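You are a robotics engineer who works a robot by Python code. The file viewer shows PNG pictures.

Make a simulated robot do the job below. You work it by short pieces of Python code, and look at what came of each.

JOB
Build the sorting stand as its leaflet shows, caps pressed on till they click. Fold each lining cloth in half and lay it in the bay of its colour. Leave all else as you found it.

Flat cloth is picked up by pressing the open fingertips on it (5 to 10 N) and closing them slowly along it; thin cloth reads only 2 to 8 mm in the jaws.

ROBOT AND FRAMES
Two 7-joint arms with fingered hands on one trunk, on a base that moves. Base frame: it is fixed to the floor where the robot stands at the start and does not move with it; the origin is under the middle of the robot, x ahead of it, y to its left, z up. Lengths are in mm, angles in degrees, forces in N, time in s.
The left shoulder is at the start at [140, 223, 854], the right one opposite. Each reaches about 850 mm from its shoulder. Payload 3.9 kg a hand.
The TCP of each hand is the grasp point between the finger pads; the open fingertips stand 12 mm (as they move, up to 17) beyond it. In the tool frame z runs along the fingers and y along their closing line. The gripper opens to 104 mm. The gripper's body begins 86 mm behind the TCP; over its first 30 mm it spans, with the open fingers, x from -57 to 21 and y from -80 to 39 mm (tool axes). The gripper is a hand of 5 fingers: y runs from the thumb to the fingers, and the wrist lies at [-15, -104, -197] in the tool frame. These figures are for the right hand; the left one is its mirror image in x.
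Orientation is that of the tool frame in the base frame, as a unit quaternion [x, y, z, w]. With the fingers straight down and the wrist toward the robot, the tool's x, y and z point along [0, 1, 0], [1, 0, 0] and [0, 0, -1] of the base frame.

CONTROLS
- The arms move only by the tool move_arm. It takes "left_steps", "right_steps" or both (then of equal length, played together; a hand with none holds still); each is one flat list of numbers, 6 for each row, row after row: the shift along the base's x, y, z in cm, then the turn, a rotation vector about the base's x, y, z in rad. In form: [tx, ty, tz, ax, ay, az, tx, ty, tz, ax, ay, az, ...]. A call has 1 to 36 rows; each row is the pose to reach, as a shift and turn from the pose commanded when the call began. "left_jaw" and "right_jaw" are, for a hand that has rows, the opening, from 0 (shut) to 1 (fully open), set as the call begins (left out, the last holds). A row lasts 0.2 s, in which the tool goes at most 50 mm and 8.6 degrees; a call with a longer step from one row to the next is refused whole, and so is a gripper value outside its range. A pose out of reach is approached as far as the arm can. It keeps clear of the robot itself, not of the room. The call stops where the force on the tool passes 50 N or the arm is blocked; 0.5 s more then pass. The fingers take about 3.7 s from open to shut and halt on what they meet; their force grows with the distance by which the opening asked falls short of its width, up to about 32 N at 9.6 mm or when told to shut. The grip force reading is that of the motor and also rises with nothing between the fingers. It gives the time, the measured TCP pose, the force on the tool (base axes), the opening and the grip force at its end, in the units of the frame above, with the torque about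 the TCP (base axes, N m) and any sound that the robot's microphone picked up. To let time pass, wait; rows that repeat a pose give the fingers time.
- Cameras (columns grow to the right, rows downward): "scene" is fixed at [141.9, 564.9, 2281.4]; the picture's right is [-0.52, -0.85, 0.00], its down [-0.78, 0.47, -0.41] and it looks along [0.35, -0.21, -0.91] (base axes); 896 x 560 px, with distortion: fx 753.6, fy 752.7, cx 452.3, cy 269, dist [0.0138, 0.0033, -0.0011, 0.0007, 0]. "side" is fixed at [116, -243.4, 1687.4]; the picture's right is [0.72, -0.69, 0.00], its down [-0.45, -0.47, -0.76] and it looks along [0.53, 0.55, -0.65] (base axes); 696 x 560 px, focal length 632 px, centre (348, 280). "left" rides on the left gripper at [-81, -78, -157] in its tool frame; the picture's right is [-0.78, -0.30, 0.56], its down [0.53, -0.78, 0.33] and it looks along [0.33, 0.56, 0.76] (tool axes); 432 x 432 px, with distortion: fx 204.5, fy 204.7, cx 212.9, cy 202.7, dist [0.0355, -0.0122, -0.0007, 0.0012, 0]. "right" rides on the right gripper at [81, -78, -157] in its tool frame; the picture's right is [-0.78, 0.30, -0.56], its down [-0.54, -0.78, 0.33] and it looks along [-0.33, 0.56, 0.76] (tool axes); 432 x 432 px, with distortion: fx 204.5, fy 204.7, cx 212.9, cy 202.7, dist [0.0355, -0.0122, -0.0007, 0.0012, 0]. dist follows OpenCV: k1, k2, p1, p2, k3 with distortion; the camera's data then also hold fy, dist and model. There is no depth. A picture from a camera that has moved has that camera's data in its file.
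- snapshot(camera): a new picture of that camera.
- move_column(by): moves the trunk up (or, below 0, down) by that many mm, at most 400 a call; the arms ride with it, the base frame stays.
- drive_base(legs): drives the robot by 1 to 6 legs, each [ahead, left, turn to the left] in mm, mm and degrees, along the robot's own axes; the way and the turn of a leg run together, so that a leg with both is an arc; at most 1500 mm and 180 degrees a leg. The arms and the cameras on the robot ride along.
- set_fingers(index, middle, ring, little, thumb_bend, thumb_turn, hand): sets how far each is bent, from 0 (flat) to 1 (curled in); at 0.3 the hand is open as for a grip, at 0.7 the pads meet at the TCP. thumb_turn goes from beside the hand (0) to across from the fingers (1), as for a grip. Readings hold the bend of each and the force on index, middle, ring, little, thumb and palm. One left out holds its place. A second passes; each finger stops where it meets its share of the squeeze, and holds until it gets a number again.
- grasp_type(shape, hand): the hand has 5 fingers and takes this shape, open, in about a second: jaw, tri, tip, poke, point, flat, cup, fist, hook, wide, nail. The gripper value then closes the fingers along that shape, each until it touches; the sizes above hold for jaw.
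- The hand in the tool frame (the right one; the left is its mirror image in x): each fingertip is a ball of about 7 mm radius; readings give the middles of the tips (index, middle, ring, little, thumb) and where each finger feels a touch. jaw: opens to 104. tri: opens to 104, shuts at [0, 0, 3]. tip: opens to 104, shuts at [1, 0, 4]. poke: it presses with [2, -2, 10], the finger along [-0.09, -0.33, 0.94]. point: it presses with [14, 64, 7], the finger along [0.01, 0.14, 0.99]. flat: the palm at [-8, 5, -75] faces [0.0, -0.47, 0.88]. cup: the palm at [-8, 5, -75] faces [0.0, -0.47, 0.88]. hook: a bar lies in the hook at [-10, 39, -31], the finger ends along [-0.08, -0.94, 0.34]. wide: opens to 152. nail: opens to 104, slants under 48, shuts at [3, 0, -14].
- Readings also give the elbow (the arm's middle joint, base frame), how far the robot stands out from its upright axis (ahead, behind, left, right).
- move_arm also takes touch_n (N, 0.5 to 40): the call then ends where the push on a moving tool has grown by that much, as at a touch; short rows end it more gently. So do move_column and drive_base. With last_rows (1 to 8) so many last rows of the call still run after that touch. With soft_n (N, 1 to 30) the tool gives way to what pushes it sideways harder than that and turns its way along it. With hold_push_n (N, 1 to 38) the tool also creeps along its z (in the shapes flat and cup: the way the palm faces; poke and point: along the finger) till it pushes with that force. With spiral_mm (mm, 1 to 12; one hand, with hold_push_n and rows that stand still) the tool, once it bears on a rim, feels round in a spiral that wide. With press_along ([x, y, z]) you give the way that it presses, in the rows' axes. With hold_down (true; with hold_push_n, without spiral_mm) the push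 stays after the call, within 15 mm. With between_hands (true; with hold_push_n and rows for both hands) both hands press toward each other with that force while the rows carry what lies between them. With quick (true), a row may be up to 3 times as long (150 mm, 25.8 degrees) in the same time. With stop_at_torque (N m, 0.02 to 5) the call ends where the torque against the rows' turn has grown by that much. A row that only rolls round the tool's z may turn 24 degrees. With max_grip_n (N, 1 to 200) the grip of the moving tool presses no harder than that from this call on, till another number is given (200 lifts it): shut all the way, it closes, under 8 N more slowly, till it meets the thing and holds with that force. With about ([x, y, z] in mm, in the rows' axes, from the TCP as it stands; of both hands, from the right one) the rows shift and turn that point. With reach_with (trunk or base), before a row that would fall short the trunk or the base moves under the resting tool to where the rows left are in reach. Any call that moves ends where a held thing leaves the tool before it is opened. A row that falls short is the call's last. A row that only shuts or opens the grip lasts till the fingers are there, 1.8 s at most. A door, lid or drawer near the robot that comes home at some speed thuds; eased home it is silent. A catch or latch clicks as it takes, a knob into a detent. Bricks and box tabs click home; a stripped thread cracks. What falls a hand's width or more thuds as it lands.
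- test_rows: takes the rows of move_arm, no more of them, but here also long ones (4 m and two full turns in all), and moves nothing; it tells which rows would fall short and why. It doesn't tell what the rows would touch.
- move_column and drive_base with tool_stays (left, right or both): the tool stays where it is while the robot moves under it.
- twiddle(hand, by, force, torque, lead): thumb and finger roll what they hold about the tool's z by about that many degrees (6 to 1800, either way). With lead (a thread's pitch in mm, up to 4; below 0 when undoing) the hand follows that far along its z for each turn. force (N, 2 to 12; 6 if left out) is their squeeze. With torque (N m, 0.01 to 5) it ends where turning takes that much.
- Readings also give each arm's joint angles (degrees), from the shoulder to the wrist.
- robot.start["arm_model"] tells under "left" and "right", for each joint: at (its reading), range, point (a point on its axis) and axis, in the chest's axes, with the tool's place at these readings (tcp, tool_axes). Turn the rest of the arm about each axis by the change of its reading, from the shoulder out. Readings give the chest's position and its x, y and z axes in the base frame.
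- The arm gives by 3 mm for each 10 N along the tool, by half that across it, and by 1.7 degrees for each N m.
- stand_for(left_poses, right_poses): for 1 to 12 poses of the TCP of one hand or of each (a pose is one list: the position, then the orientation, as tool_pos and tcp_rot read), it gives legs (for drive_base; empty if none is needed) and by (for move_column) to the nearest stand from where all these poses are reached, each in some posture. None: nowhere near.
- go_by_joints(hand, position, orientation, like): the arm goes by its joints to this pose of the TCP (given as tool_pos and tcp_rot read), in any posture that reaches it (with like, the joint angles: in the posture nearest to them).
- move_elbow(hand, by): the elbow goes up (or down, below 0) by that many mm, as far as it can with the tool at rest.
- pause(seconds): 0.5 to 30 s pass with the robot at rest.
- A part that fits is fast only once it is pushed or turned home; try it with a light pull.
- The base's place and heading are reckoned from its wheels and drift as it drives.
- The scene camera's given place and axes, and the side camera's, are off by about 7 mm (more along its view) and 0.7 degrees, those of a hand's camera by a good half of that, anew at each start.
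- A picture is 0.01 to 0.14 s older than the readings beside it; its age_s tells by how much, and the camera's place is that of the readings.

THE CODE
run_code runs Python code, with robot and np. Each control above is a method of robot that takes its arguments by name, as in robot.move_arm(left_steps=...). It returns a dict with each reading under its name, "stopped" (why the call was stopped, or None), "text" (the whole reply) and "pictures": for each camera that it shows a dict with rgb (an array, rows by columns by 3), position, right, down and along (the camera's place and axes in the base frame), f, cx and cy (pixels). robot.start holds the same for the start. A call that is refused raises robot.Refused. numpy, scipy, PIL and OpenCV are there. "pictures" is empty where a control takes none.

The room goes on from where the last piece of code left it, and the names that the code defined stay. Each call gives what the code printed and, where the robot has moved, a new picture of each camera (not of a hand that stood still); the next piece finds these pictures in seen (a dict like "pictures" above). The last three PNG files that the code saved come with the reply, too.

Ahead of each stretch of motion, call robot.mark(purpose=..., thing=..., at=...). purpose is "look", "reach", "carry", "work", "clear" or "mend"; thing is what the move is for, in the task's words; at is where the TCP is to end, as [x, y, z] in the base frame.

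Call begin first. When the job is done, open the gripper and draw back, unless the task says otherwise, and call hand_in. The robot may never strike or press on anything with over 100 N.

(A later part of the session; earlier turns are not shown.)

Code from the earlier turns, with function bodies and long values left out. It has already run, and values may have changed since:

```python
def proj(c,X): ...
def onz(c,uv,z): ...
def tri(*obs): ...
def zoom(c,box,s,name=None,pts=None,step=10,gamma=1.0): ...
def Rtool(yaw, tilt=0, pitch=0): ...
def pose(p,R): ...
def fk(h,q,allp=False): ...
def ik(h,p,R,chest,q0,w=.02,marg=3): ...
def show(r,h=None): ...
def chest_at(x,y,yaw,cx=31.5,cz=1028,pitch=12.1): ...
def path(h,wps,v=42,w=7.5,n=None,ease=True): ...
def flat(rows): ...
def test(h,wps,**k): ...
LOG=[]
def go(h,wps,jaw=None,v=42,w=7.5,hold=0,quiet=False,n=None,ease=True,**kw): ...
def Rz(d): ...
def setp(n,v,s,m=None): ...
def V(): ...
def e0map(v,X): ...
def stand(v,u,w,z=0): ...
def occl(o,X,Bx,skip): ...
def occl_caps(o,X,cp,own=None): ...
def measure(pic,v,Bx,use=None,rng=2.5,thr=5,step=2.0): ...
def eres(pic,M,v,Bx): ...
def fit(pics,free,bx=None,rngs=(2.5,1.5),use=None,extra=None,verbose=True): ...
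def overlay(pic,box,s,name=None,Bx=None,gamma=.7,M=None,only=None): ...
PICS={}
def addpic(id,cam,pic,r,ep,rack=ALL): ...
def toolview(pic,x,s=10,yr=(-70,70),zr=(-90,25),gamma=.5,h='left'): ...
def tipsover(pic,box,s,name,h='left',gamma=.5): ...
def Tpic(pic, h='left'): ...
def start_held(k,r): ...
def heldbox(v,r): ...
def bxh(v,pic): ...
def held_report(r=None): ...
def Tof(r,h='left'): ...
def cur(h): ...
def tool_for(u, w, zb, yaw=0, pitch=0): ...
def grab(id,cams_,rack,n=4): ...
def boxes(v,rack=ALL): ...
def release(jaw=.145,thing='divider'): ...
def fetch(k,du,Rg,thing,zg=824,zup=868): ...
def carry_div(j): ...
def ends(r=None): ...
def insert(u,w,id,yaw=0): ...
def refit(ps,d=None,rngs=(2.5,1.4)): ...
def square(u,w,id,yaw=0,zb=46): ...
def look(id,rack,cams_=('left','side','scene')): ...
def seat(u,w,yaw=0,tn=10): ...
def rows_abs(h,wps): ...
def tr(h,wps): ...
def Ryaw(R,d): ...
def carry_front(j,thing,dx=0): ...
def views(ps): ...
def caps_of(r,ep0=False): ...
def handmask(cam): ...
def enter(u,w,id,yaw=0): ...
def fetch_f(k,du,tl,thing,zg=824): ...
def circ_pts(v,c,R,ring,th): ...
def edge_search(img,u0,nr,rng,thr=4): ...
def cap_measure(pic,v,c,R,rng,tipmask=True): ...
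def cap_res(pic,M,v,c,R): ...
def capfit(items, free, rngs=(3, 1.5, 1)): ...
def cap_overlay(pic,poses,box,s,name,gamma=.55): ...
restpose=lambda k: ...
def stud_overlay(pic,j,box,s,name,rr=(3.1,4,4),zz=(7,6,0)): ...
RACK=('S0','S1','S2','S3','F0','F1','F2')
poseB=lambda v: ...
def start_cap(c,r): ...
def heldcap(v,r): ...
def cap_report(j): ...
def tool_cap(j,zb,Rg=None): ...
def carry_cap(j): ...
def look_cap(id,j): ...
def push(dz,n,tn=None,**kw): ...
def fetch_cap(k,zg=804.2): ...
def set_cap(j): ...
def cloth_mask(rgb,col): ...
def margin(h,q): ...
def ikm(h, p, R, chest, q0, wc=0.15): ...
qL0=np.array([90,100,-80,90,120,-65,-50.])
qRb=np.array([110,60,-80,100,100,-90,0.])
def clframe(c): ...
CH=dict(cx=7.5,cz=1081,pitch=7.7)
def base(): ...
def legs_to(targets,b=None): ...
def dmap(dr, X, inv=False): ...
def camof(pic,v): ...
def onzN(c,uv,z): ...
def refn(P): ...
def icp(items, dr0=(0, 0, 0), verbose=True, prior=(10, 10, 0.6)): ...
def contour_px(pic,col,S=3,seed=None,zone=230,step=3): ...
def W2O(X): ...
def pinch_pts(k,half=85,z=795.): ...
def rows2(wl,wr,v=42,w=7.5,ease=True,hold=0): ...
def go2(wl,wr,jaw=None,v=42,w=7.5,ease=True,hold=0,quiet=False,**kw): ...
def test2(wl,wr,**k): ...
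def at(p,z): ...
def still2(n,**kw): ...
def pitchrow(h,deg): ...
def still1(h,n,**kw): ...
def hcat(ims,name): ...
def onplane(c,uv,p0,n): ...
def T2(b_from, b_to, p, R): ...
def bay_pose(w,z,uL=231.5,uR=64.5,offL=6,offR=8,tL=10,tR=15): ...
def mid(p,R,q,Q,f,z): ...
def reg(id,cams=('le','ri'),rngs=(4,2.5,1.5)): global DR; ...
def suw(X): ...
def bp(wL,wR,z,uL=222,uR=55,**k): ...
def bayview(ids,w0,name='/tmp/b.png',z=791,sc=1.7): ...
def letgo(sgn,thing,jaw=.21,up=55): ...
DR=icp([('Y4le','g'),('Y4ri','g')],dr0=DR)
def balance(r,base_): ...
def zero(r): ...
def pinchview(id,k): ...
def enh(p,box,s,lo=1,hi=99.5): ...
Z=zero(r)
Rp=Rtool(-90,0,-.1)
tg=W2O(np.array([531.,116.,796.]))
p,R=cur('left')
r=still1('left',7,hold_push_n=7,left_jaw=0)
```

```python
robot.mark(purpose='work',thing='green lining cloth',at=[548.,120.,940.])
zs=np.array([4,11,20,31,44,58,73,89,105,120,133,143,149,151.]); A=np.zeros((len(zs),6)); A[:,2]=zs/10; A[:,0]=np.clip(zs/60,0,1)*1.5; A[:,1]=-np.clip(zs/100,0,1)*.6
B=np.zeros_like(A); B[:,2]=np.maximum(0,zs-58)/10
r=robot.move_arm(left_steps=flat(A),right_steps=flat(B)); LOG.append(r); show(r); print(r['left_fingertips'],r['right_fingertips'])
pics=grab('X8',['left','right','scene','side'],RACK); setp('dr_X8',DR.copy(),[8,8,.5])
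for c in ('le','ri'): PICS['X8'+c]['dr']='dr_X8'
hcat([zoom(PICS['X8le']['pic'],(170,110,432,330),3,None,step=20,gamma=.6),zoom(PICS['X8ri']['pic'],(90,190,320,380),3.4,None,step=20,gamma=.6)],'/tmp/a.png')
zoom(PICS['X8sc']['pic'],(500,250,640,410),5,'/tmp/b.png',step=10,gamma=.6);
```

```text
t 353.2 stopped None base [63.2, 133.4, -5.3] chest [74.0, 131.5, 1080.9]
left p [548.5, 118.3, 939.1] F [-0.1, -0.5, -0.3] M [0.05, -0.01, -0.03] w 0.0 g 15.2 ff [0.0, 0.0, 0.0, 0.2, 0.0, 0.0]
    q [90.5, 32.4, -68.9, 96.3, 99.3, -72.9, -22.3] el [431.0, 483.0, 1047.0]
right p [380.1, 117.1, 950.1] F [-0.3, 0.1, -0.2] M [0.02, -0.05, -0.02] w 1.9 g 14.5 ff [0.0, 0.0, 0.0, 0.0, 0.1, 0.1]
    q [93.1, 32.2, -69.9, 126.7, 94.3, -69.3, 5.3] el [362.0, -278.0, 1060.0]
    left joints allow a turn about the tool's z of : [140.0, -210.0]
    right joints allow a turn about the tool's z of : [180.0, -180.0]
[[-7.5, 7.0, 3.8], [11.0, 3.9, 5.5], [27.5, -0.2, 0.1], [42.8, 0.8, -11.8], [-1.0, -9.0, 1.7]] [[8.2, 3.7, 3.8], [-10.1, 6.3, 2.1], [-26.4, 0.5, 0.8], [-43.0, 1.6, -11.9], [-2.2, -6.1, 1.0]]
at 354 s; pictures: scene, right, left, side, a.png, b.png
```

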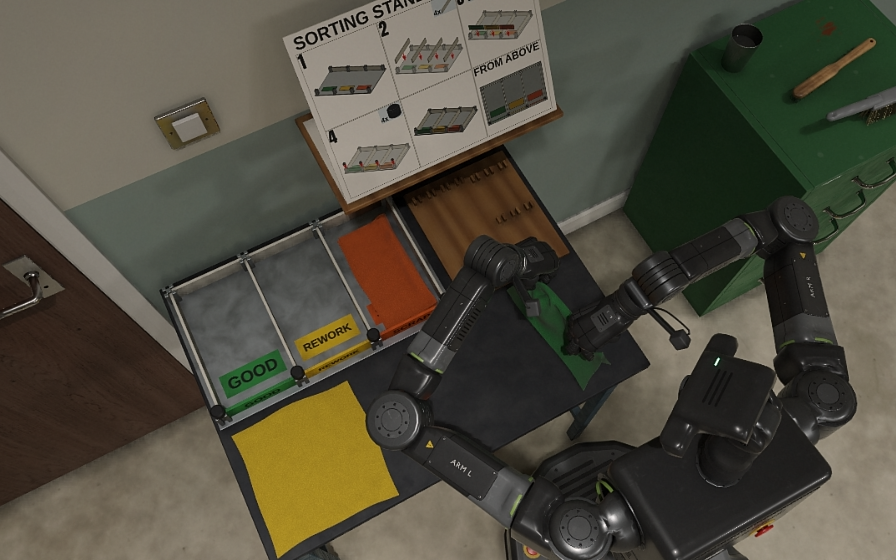

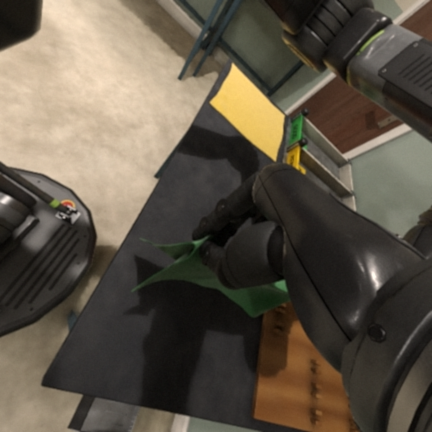

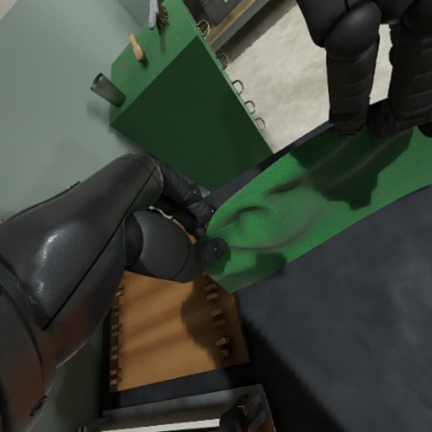

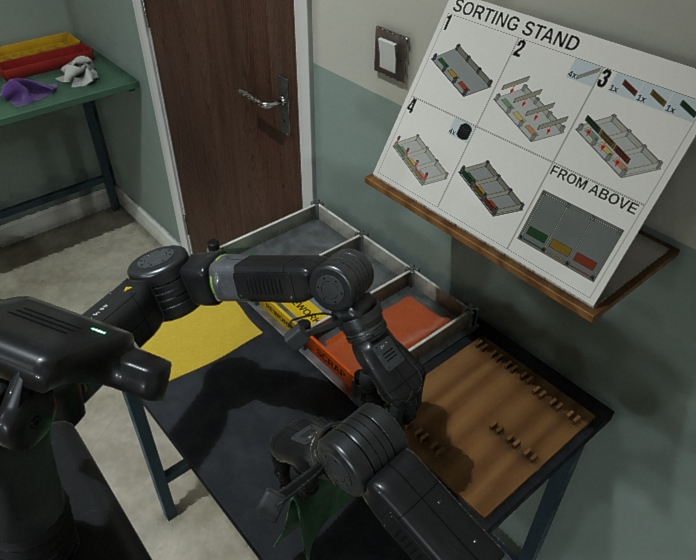

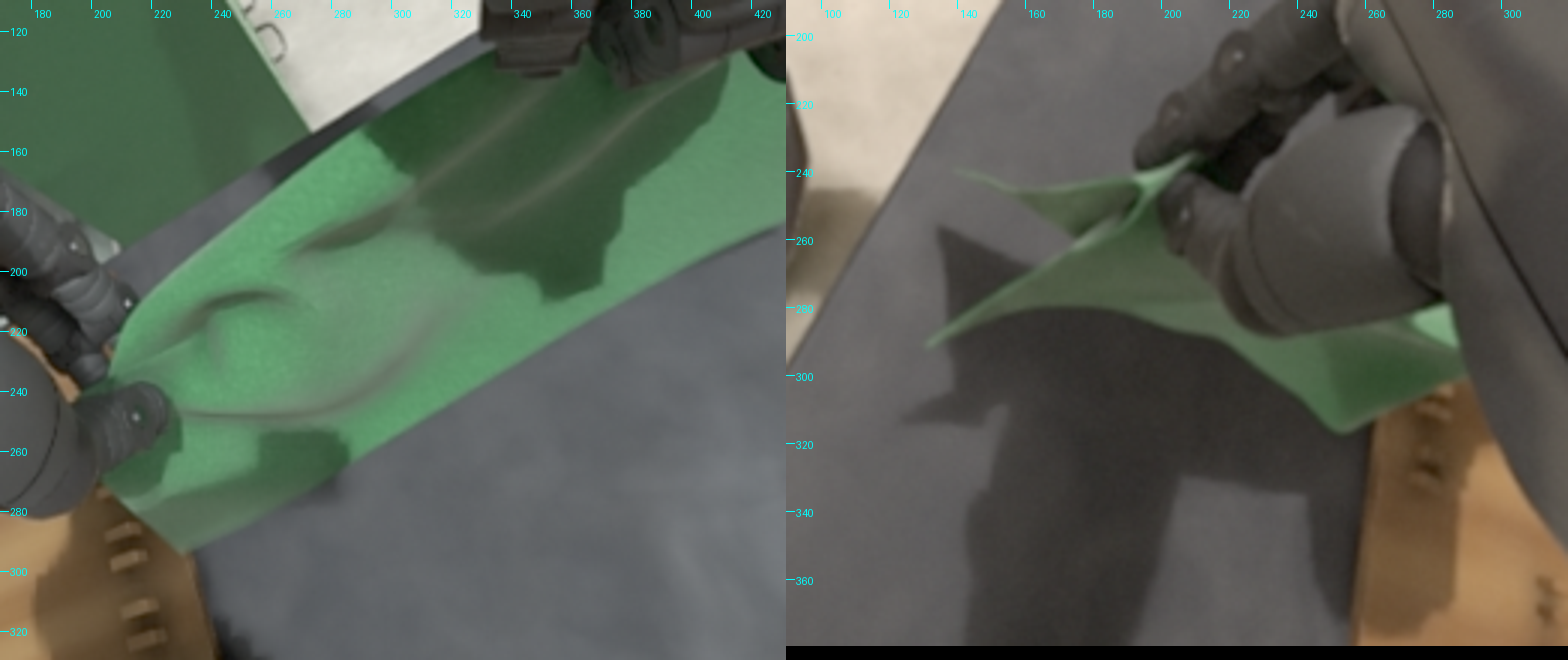

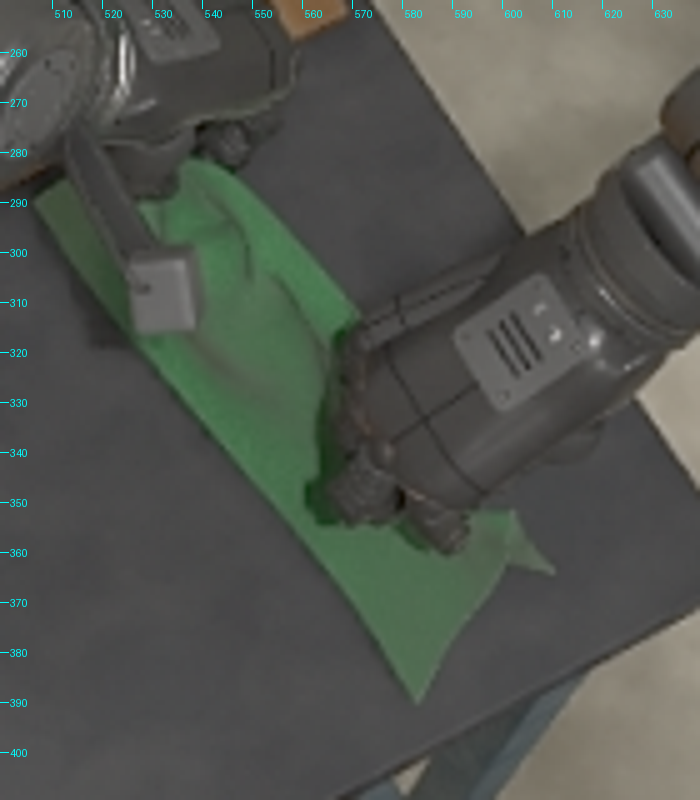

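```python
v=V(); cs={k:camof(PICS['X8'+k],v) for k in ('le','ri','sc','si')}
for nm,o in (('near L',[('sc',(583,390)),('ri',(139,240))]),('near R',[('sc',(610.5,364)),('ri',(131,292))]),('near top',[('sc',(602,352)),('ri',(193,241))]),('far L',[('le',(231,294)),('sc',(506,290))])):
    X,e=tri(*[(cs[k],uv) for k,uv in o]); print(nm,X,e,'side',proj(cs['si'],X))
for z in (830,845,860): print(z,'far R',onz(cs['ri'],(254,317),z),'far L',onz(cs['le'],(231,294),z))
for h in ('left','right'): print(h,dmap(DR,cur(h)[0]))
zoom(PICS['X8si']['pic'],(250,400,440,560),4,'/tmp/a.png',step=10,gamma=.5);
```

```text
near L [340.89 131.48 826.48] [array([-0.1, -0.2]), array([-0.3, -0.1])] side [274.14 548.08]
near R [349.03  67.05 865.81] [array([-0.1, -0.1]), array([-0.2, -0.1])] side [307.89 563.56]
near top [357.77 104.2  970.36] [array([0.3, 1.3]), array([2.5, 1.8])] side [290.79 498.44]
far L [586.52 153.1  865.35] [array([-0.5, -0.5]), array([-0.2,  0.3])] side [383.82 423.01]
830 far R [556.38  87.19 830.  ] far L [604.68 147.07 830.  ]
845 far R [542.36  85.15 845.  ] far L [596.78 149.93 845.  ]
860 far R [528.34  83.12 860.  ] far L [588.88 152.79 860.  ]
left [545.68 118.68 939.1 ]
right [377.28 117.47 950.1 ]
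at 354 s; pictures: a.png
```

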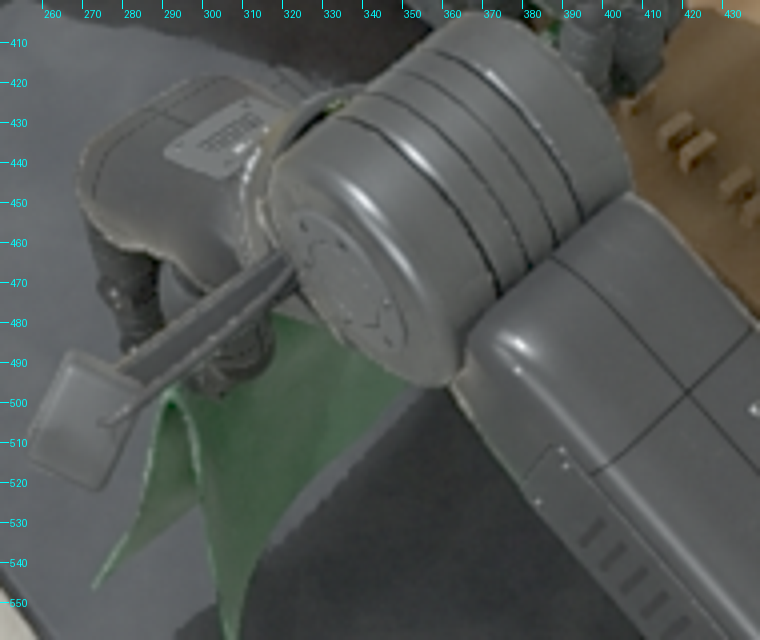

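```python
pl,Rl=cur('left'); pr,Rr=cur('right'); hd=base()[2]; d=Rz(hd)@[1,0,0]
robot.mark(purpose='carry',thing='green lining cloth',at=[905.,690.,815.])
qr=at(pr+[20,8,0],972); ql=at(qr+178*d,958)
r=go2([(ql,Rtool(hd-90,0,0))],[(qr,Rtool(hd+90,0,0))],v=8); print(r['left_fingertips'],r['right_fingertips'])
def hangview(id):
    grab(id,['left','right','scene','side'],RACK); setp('dr_'+id,DR.copy(),[8,8,.5])
    for c in ('le','ri'): PICS[id+c]['dr']='dr_'+id
    hcat([zoom(PICS[id+'le']['pic'],(170,110,432,330),3,None,step=20,gamma=.6),zoom(PICS[id+'ri']['pic'],(90,190,320,380),3.4,None,step=20,gamma=.6)],'/tmp/a.png')
    v=V(); m=dmap(DR,(cur('left')[0]+cur('right')[0])/2)-[0,0,60]; ims=[]
    for c in ('sc','si'):
        u=np.round(proj(camof(PICS[id+c],v),m)).astype(int).ravel(); ims.append(zoom(PICS[id+c]['pic'],(u[0]-85,u[1]-85,u[0]+85,u[1]+85),4.4,None,step=10,gamma=.55))
    hcat(ims,'/tmp/b.png')
    return {k:camof(PICS[id+k],v) for k in ('le','ri','sc','si')}
cs=hangview('X9')
```

```text
t 355.5 stopped None base [63.2, 133.4, -5.3] chest [74.3, 131.4, 1080.9]
left p [576.5, 108.9, 957.6] F [-2.5, -0.1, -0.1] M [0.02, -0.02, -0.02] w 0.0 g 14.8 ff [0.1, 0.1, 0.0, 0.1, 0.1, 0.0]
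    q [92.6, 26.7, -67.4, 84.5, 103.5, -78.4, -33.1] el [443.0, 452.0, 1057.0]
right p [401.0, 125.1, 972.6] F [2.3, -0.1, -0.3] M [0.02, -0.03, 0.0] w 1.9 g 15.0 ff [0.0, 0.0, 0.1, 0.1, 0.0, 0.0]
    q [95.6, 29.4, -68.5, 121.1, 97.0, -71.4, 3.0] el [371.0, -265.0, 1072.9]
    left joints allow a turn about the tool's z of : [80.0, -220.0]
    right joints allow a turn about the tool's z of : [190.0, -180.0]
[[-7.5, 7.0, 3.8], [11.0, 3.9, 5.5], [27.5, -0.2, 0.1], [42.8, 0.8, -11.8], [-1.0, -9.0, 1.7]] [[8.2, 3.7, 3.8], [-10.1, 6.3, 2.1], [-27.7, 1.2, 0.7], [-43.0, 1.6, -11.9], [-2.2, -6.1, 1.0]]
at 356 s; pictures: scene, right, left, side, a.png, b.png
```

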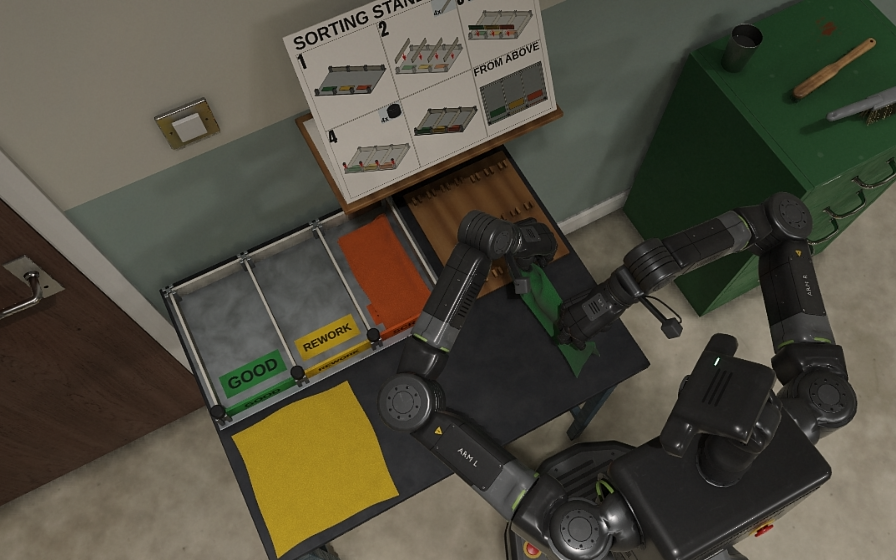

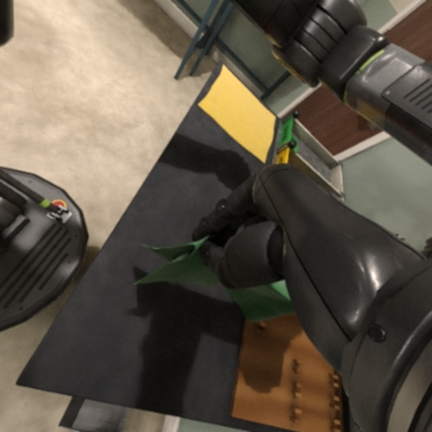

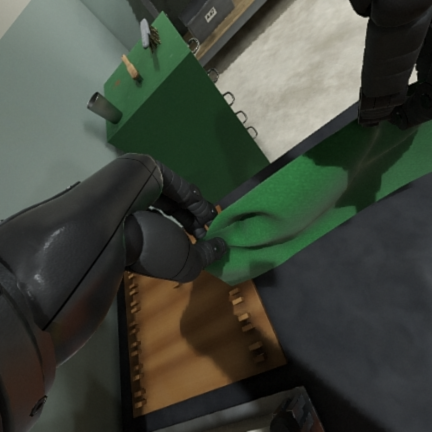

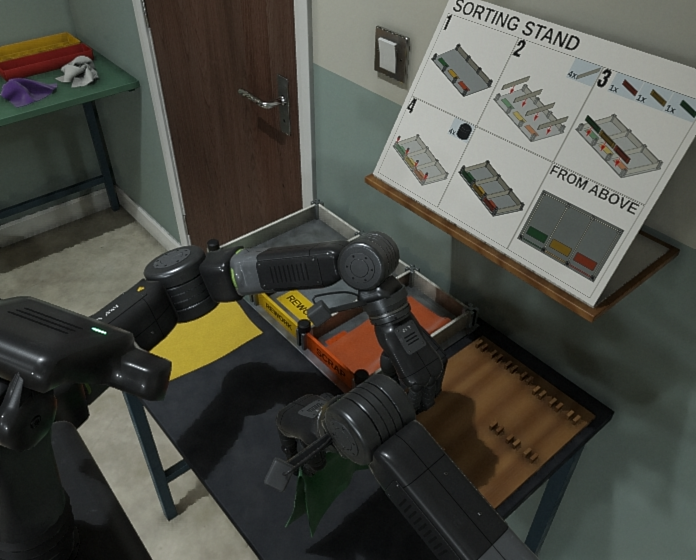

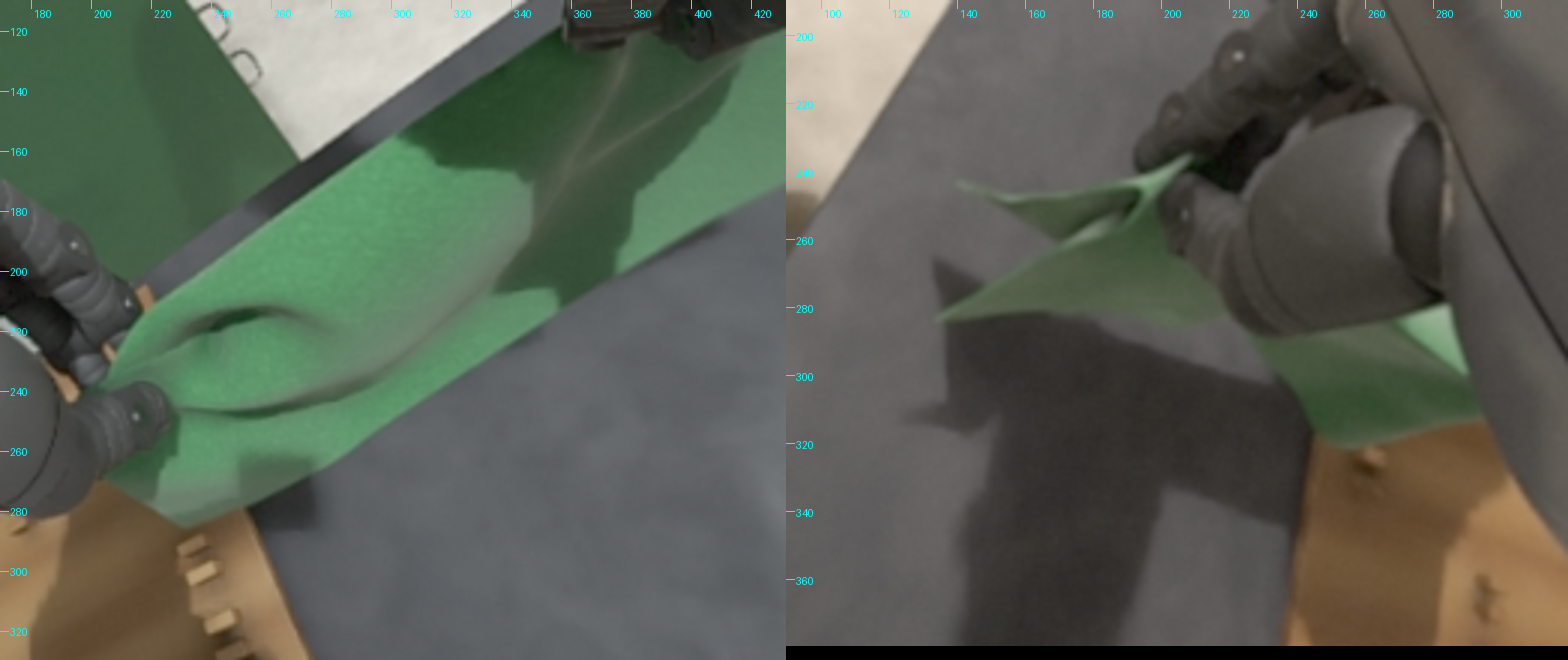

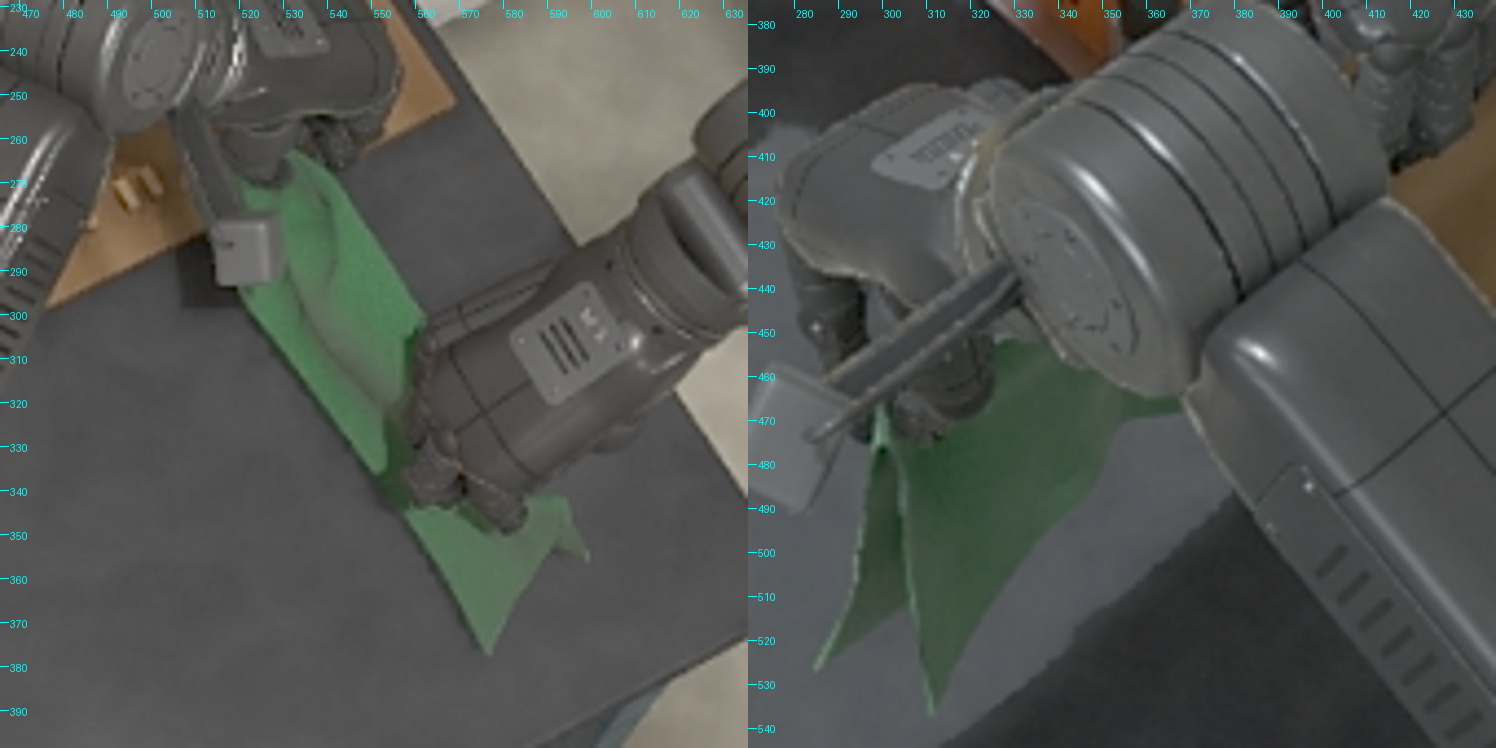

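```python
for nm,o in (('near L',[('sc',(576.5,377.5)),('ri',(140,243.5)),('si',(284.5,527))]),('near R',[('sc',(599,356)),('ri',(134,284)),('si',(311.5,537))]),('near top',[('sc',(594,342)),('ri',(194,243)),('si',(299.5,474))])):
    X,e=tri(*[(cs[k],uv) for k,uv in o]); print(nm,X,e)
for z in (850,865,880,895): print(z,'R edge',onz(cs['ri'],(254,322),z),onz(cs['ri'],(292,313),z),'far L',onz(cs['le'],(232,286),z))
for h in ('left','right'): print(h,dmap(DR,cur(h)[0]))
print(tri((cs['ri'],(217,283)),(cs['si'],(348,484))),tri((cs['ri'],(228,289)),(cs['si'],(355,470))))
print(tri((cs['le'],(280,265)),(cs['sc'],(520,296))),tri((cs['le'],(350,217)),(cs['sc'],(545,328))))
```

```text
near L [364.66 134.67 850.61] [array([-0.2, -0.2]), array([-0.6, -0.2]), array([ 0.2, -0.2])]
near R [370.63  83.09 885.45] [array([-0., -0.]), array([-0.2, -0.1]), array([ 0.1, -0.1])]
near top [378.9  111.93 991.96] [array([-0. ,  0.2]), array([1.5, 1. ]), array([-0.7,  0.5])]
850 R edge [582.65  88.54 850.  ] [674.27 123.3  850.  ] far L [628.44 124.02 850.  ]
865 R edge [568.38  86.92 865.  ] [655.13 119.83 865.  ] far L [621.23 128.08 865.  ]
880 R edge [554.1   85.29 880.  ] [635.99 116.36 880.  ] far L [614.03 132.15 880.  ]
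895 R edge [539.83  83.67 895.  ] [616.85 112.89 895.  ] far L [606.82 136.21 895.  ]
left [573.68 109.28 957.6 ]
right [398.18 125.47 972.6 ]
(array([462.04, 107.67, 895.51]), [array([-5. ,  2.7]), array([-0. , -5.3])]) (array([473.44, 105.53, 911.87]), [array([-1.7,  1. ]), array([-0.1, -1.7])])
(array([546.44, 148.85, 912.01]), [array([-0.1,  1.3]), array([0.6, 0.1])]) (array([471.94, 139.15, 889.07]), [array([0.2, 0.3]), array([ 0.2, -0.1])])
at 356 s; pictures: none, as the robot has not moved
```

```python
bF=np.array([235,492,-4.])
r=robot.drive_base(legs=legs_to([bF])); show(r)
pics=grab('W0',['left','right','scene','side'],RACK)
icp([('W0le','y'),('W0ri','y')],dr0=DR)
print(reg('W0'))
hcat([overlay(PICS['W0le'],(0,0,432,432),1.7),overlay(PICS['W0ri'],(0,0,432,432),1.7)],'/tmp/a.png')
```

```text
t 359.1 stopped None base [230.9, 489.2, -4.1] chest [244.2, 487.4, 1080.9]
left p [746.9, 474.9, 957.5] F [-2.5, -0.4, -0.2] M [0.06, 0.01, -0.04] w 0.0 g 15.0 ff [0.1, 0.1, 0.0, 0.0, 0.1, 0.1]
    q [92.6, 26.7, -67.4, 84.6, 103.4, -78.3, -33.0] el [606.0, 815.0, 1057.0]
right p [570.6, 487.5, 972.2] F [2.7, 0.3, -0.2] M [-0.02, -0.01, 0.03] w 1.9 g 15.0 ff [0.1, 0.0, 0.0, 0.1, 0.0, 0.0]
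    q [95.6, 29.4, -68.5, 121.2, 97.0, -71.4, 3.0] el [548.0, 96.0, 1073.0]
[('W0le', 'y'), ('W0ri', 'y')] dr [-0.67  0.24  0.31] [(107, 107, 0.24), (498, 501, 0.59)]
W0le 513 med|e| 0.21; W0ri 324 med|e| 0.29; 
dr_W0 [-1.25  0.63  0.14] +- [0.42 0.42 0.06]
n_W0le [ 0.   -0.12  0.07 -0.01 -0.01 -0.01] +- [0.34 0.34 0.28 0.06 0.05 0.05]
n_W0ri [ 0.01 -0.04  0.17 -0.03  0.02  0.  ] +- [0.35 0.35 0.34 0.05 0.05 0.05]
[-1.25  0.63  0.14]
at 360 s; pictures: scene, right, left, side, a.png
```

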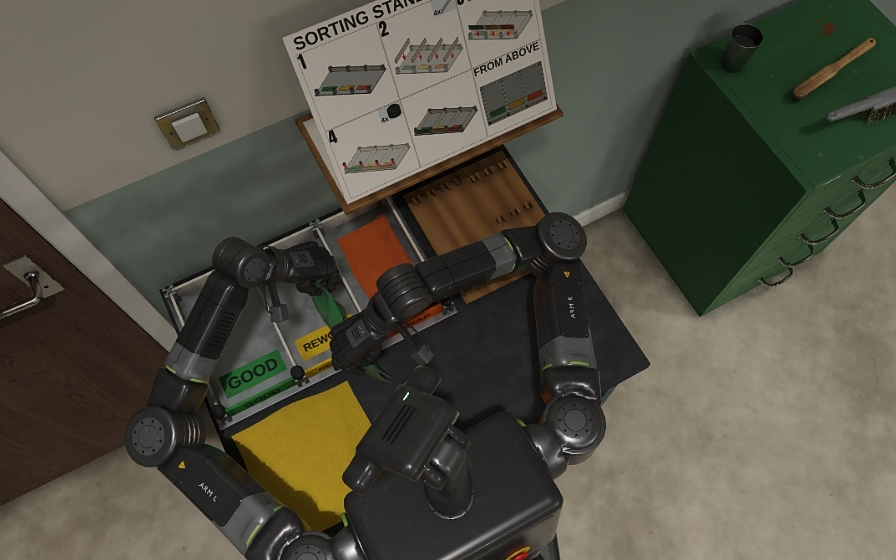

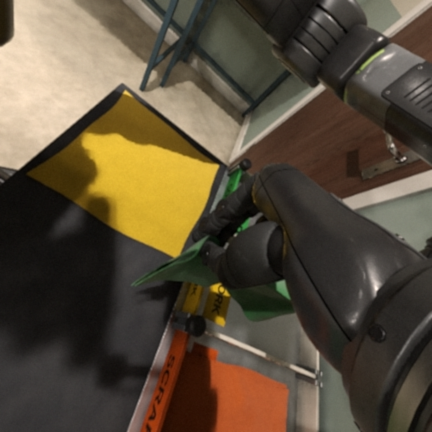

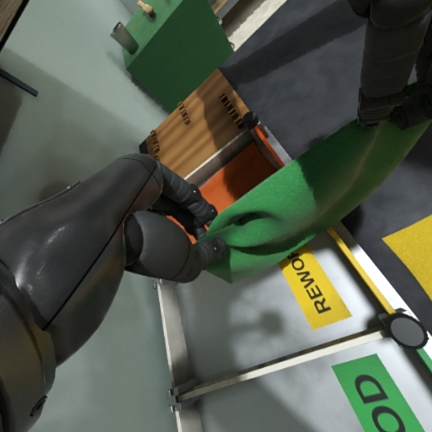

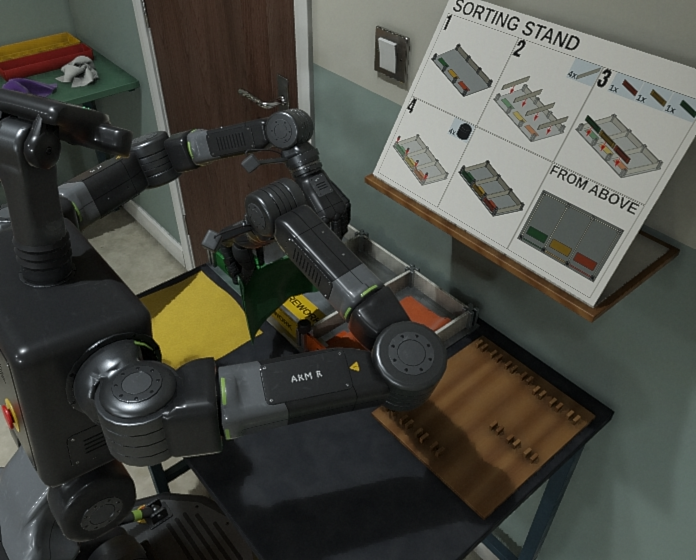

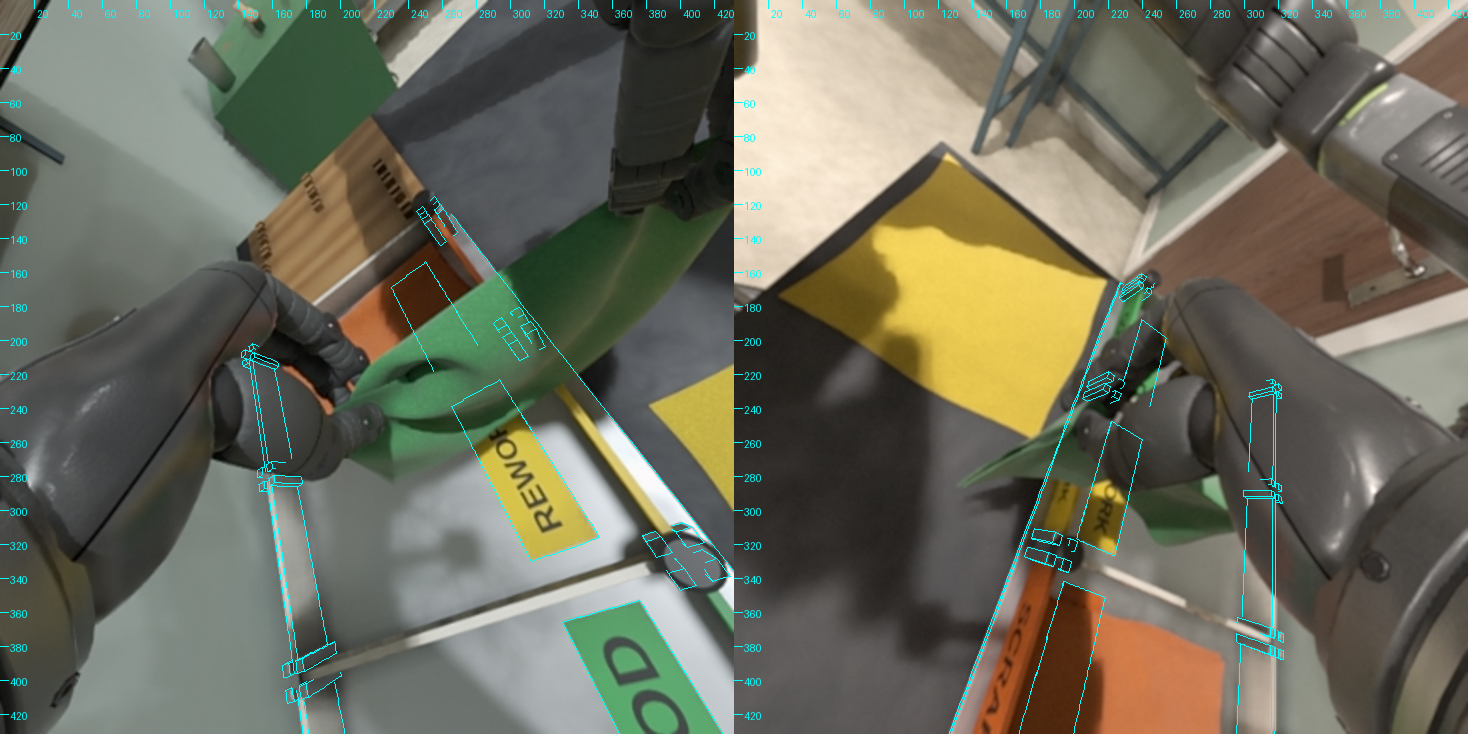

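```python
cs=hangview('W1')
```

```text
at 360 s; pictures: a.png, b.png
```

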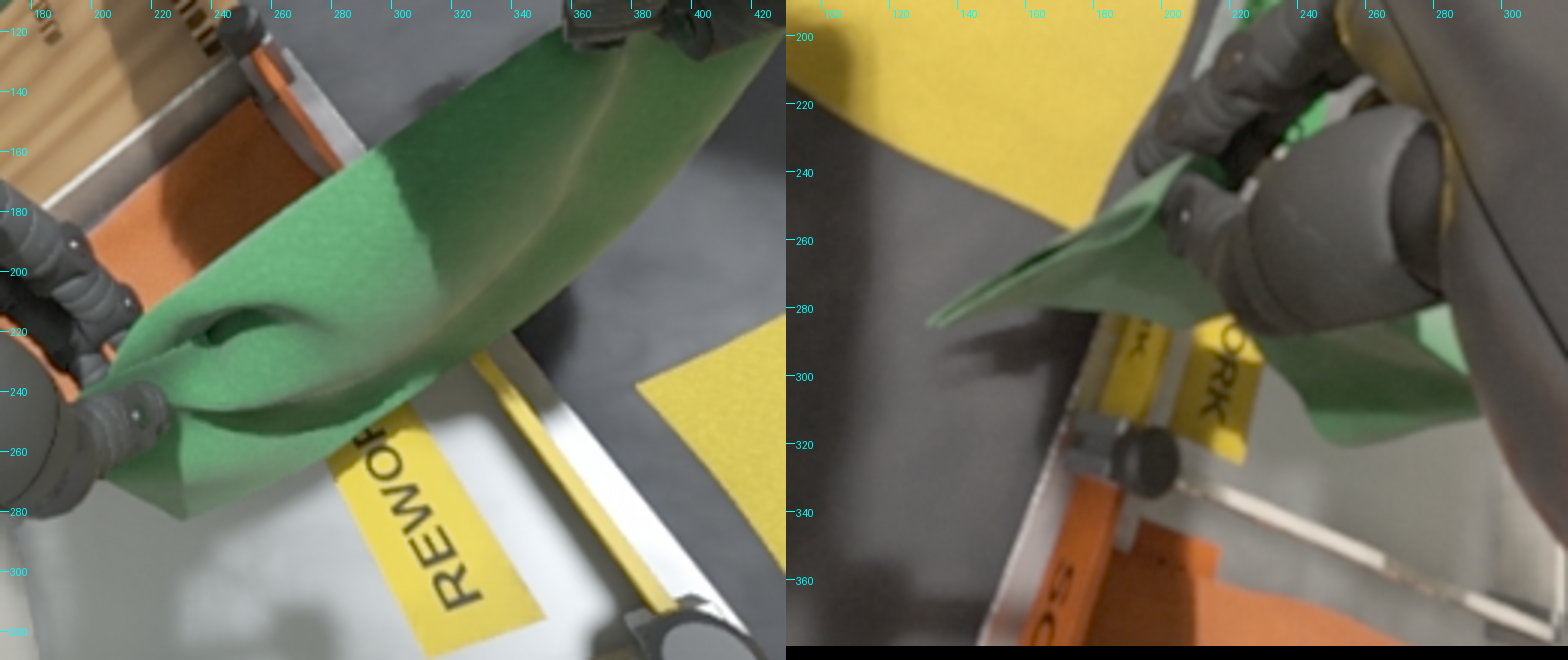

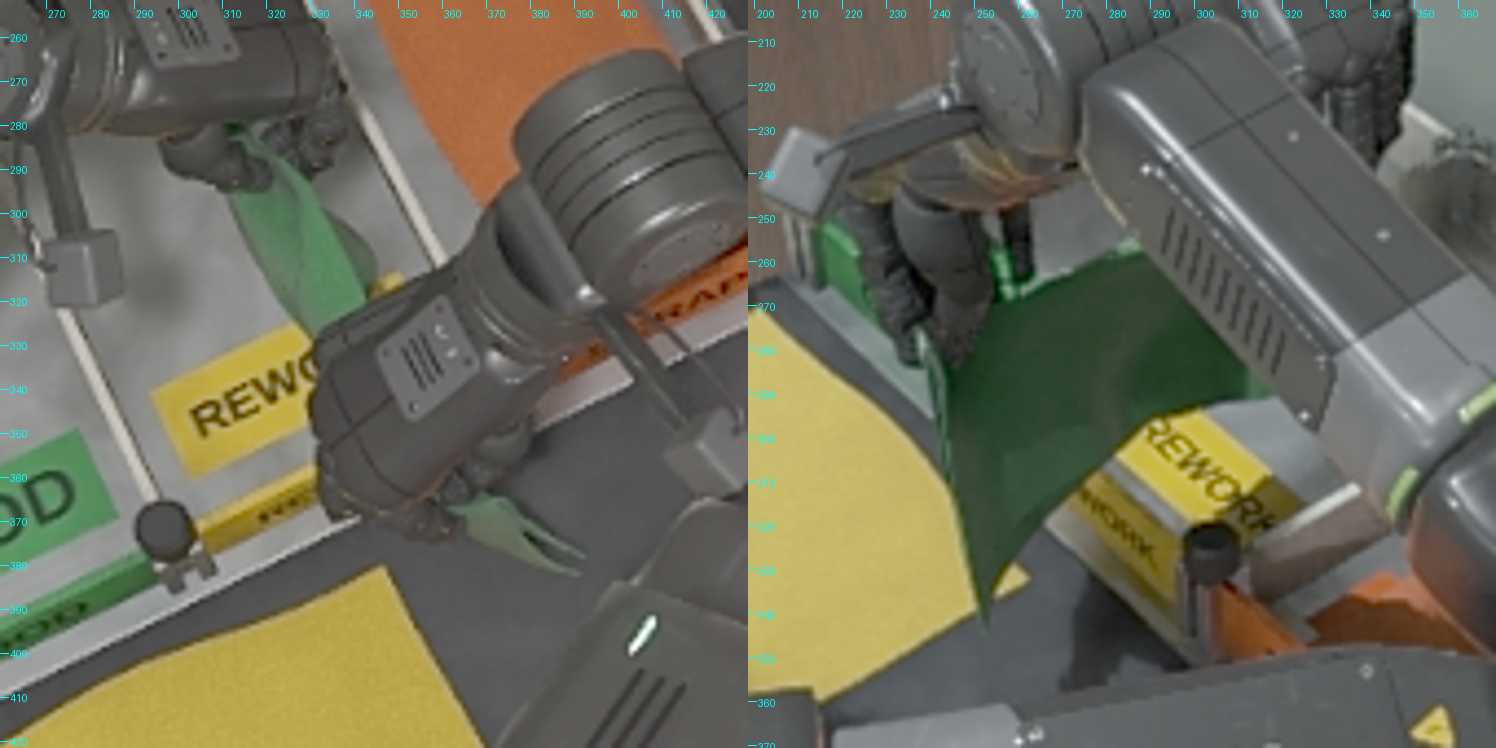

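```python
for nm,o in (('near A',[('sc',(391.5,382)),('ri',(131,285)),('si',(252.5,343.5))]),('near B',[('sc',(392.5,378.5)),('ri',(134,286)),('si',(254,336))]),('near top',[('sc',(373,365)),('ri',(196,245)),('si',(239,278))]),('R wave',[('sc',(345,312)),('ri',(252,321))])):
    X,e=tri(*[(cs[k],uv) for k,uv in o]); print(nm,suw(X),e)
for z in (865,880,895): print(z,'far L',suw(onz(cs['le'],(231,283),z)),'mid L',suw(onz(cs['le'],(300,247),z)),suw(onz(cs['le'],(380,185),z)))
for h in ('left','right'): print(h,suw(dmap(DR,cur(h)[0])))
def gp(dL,zL,dR,zR,uL=228,uR=54.5,w0=335,tL=12,tR=8):
    return bay_pose(w0+dL,zL,uL,uR,offL=0,offR=0,tL=tL,tR=tR)[0],bay_pose(w0+dR,zR,uL,uR,offL=0,offR=0,tL=tL,tR=tR)[1]
seq=[gp(15,960,30,974),gp(12,880,36,896),gp(50,850,70,868),gp(100,820,118,832)]
t=robot.test_rows(left_steps=flat(rows_abs('left',[s[0] for s in seq])),right_steps=flat(rows_abs('right',[s[1] for s in seq]))); print(t['text'][:500])
ch=chest_at(*base(),**CH)
for s in seq:
    A=ikm('left',*s[0],ch,qL0); B=ikm('right',*s[1],ch,qRb); print(np.round(A[0]),round(A[1],1),np.round(A[2][5]),np.round(B[0]),round(B[1],1),np.round(B[2][5]),np.round(B[2][3]))
```

```text
near A [-109.04  177.24  854.93] [array([-0. , -0.2]), array([0.3, 0.2]), array([-0.4,  0.2])]
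near B [-108.48  174.1   875.18] [array([-0.4, -0.7]), array([0.9, 1.6]), array([-1.7,  0.7])]
near top [-106.43  202.14  994.15] [array([-0.4,  0.3]), array([1.2, 3. ]), array([-1.1,  0.1])]
R wave [ 52.12 194.85 891.3 ] [array([ 0.9, -1.3]), array([-0.7, -2.6])]
865 far L [131.81 239.91 865.  ] mid L [ 36.7  238.78 865.  ] [-59.5 220.  865. ]
880 far L [124.27 243.52 880.  ] mid L [ 35.02 242.47 880.  ] [-55.24 224.84 880.  ]
895 far L [116.73 247.14 895.  ] mid L [ 33.35 246.15 895.  ] [-50.99 229.68 895.  ]
left [ 86.53 220.94 957.5 ]
right [-90.22 221.04 972.2 ]
every row is in reach
left fingertips at the last pose, as now bent (base frame): [[896.0, 671.0, 815.0], [914.0, 673.0, 817.0], [930.0, 676.0, 826.0], [942.0, 674.0, 841.0], [903.0, 687.0, 818.0]]
right fingertips at the last pose, as now bent (base frame): [[723.0, 712.0, 827.0], [743.0, 714.0, 832.0], [759.0, 707.0, 835.0], [772.0, 706.0, 850.0], [733.0, 702.0, 831.0]]
[102.  26. -82.  47. 117. -77. -73.] 0.0 [ 878.  700. 1156.] [106.   3. -84.  76. 100. -61. -20.] 0.0 [ 705.  518. 1171.] [ 583.  244. 1124.]
[ 94.  27. -83.  50. 115. -70. -76.] 0.0 [ 878.  697. 1076.] [ 95.   2. -83.  77.  89. -59. -19.] 0.0 [ 706.  524. 1093.] [ 586.  247. 1061.]
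[ 92.  30. -83.  48. 117. -70. -82.] 0.0 [ 881.  735. 1046.] [ 96.  -4. -89.  71.  92. -53. -20.] 0.0 [ 708.  557. 1065.] [ 587.  280. 1065.]
[ 90.  32. -85.  43. 122. -71. -91.] 0.0 [ 884.  784. 1016.] [ 91. -13. -90.  59.  90. -51. -23.] 0.0 [ 711.  605. 1029.] [ 578.  334. 1041.]
at 360 s; pictures: scene, side
```

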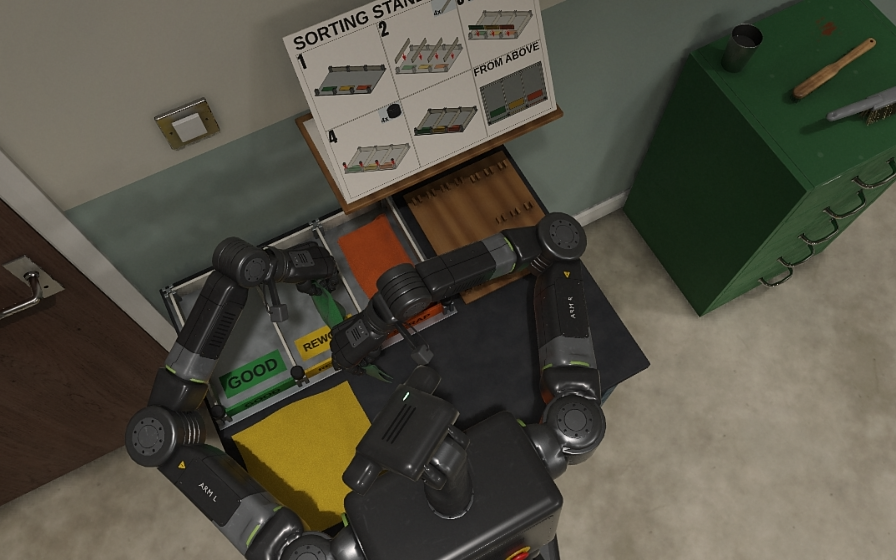

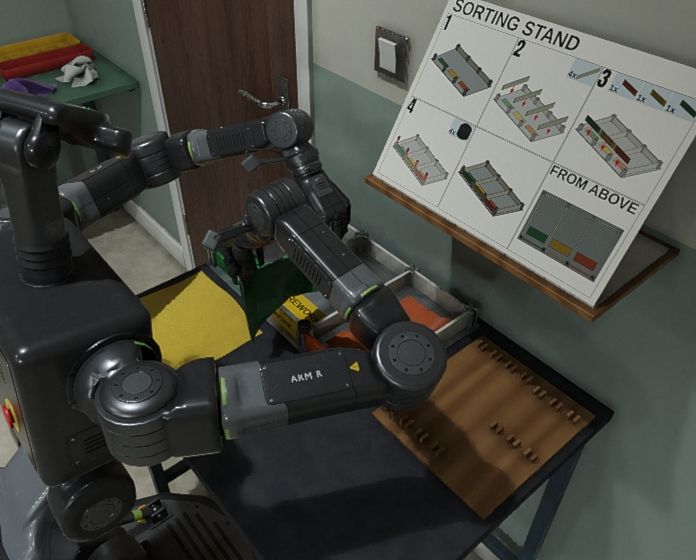

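```python
def gp(dL,zL,dR,zR,um=141,D=174,w0=335,tL=12,tR=8):
    du=np.sqrt(D*D-(dL-dR)**2-(zL-zR)**2); uL,uR=um+du/2,um-du/2
    return bay_pose(w0+dL,zL,uL,uR,offL=0,offR=0,tL=tL,tR=tR)[0],bay_pose(w0+dR,zR,uL,uR,offL=0,offR=0,tL=tL,tR=tR)[1]
P0=gp(12,950,36,965); Pm=gp(-35,968,-25,982,um=100,tL=9,tR=6)
robot.mark(purpose='carry',thing='green lining cloth',at=[float(x) for x in gp(95,825,117,837)[0][0]])
r=go2([Pm[0],P0[0]],[Pm[1],P0[1]],v=20)
cs=hangview('W2')
```

```text
t 364.0 stopped None base [230.9, 489.3, -4.1] chest [244.5, 488.4, 1081.5]
left p [895.6, 590.4, 950.3] F [-0.3, -0.5, -0.3] M [0.07, 0.03, -0.03] w 0.0 g 14.2 ff [0.0, 0.0, 0.0, 0.1, 0.0, 0.0]
    q [93.4, 26.1, -62.7, 53.5, 100.2, -82.1, -67.9] el [607.0, 813.0, 1063.0]
right p [726.0, 626.8, 965.2] F [0.4, -0.1, -0.5] M [0.05, 0.0, 0.0] w 1.9 g 14.8 ff [0.0, 0.1, 0.0, 0.1, 0.0, 0.1]
    q [97.9, 0.9, -73.9, 77.1, 89.2, -68.1, -17.3] el [591.9, 252.0, 1084.0]
    left joints allow a turn about the tool's z of : [20.0, -70.0]
    right joints allow a turn about the tool's z of : [120.0, -60.0]
at 365 s; pictures: scene, right, left, side, a.png, b.png
```

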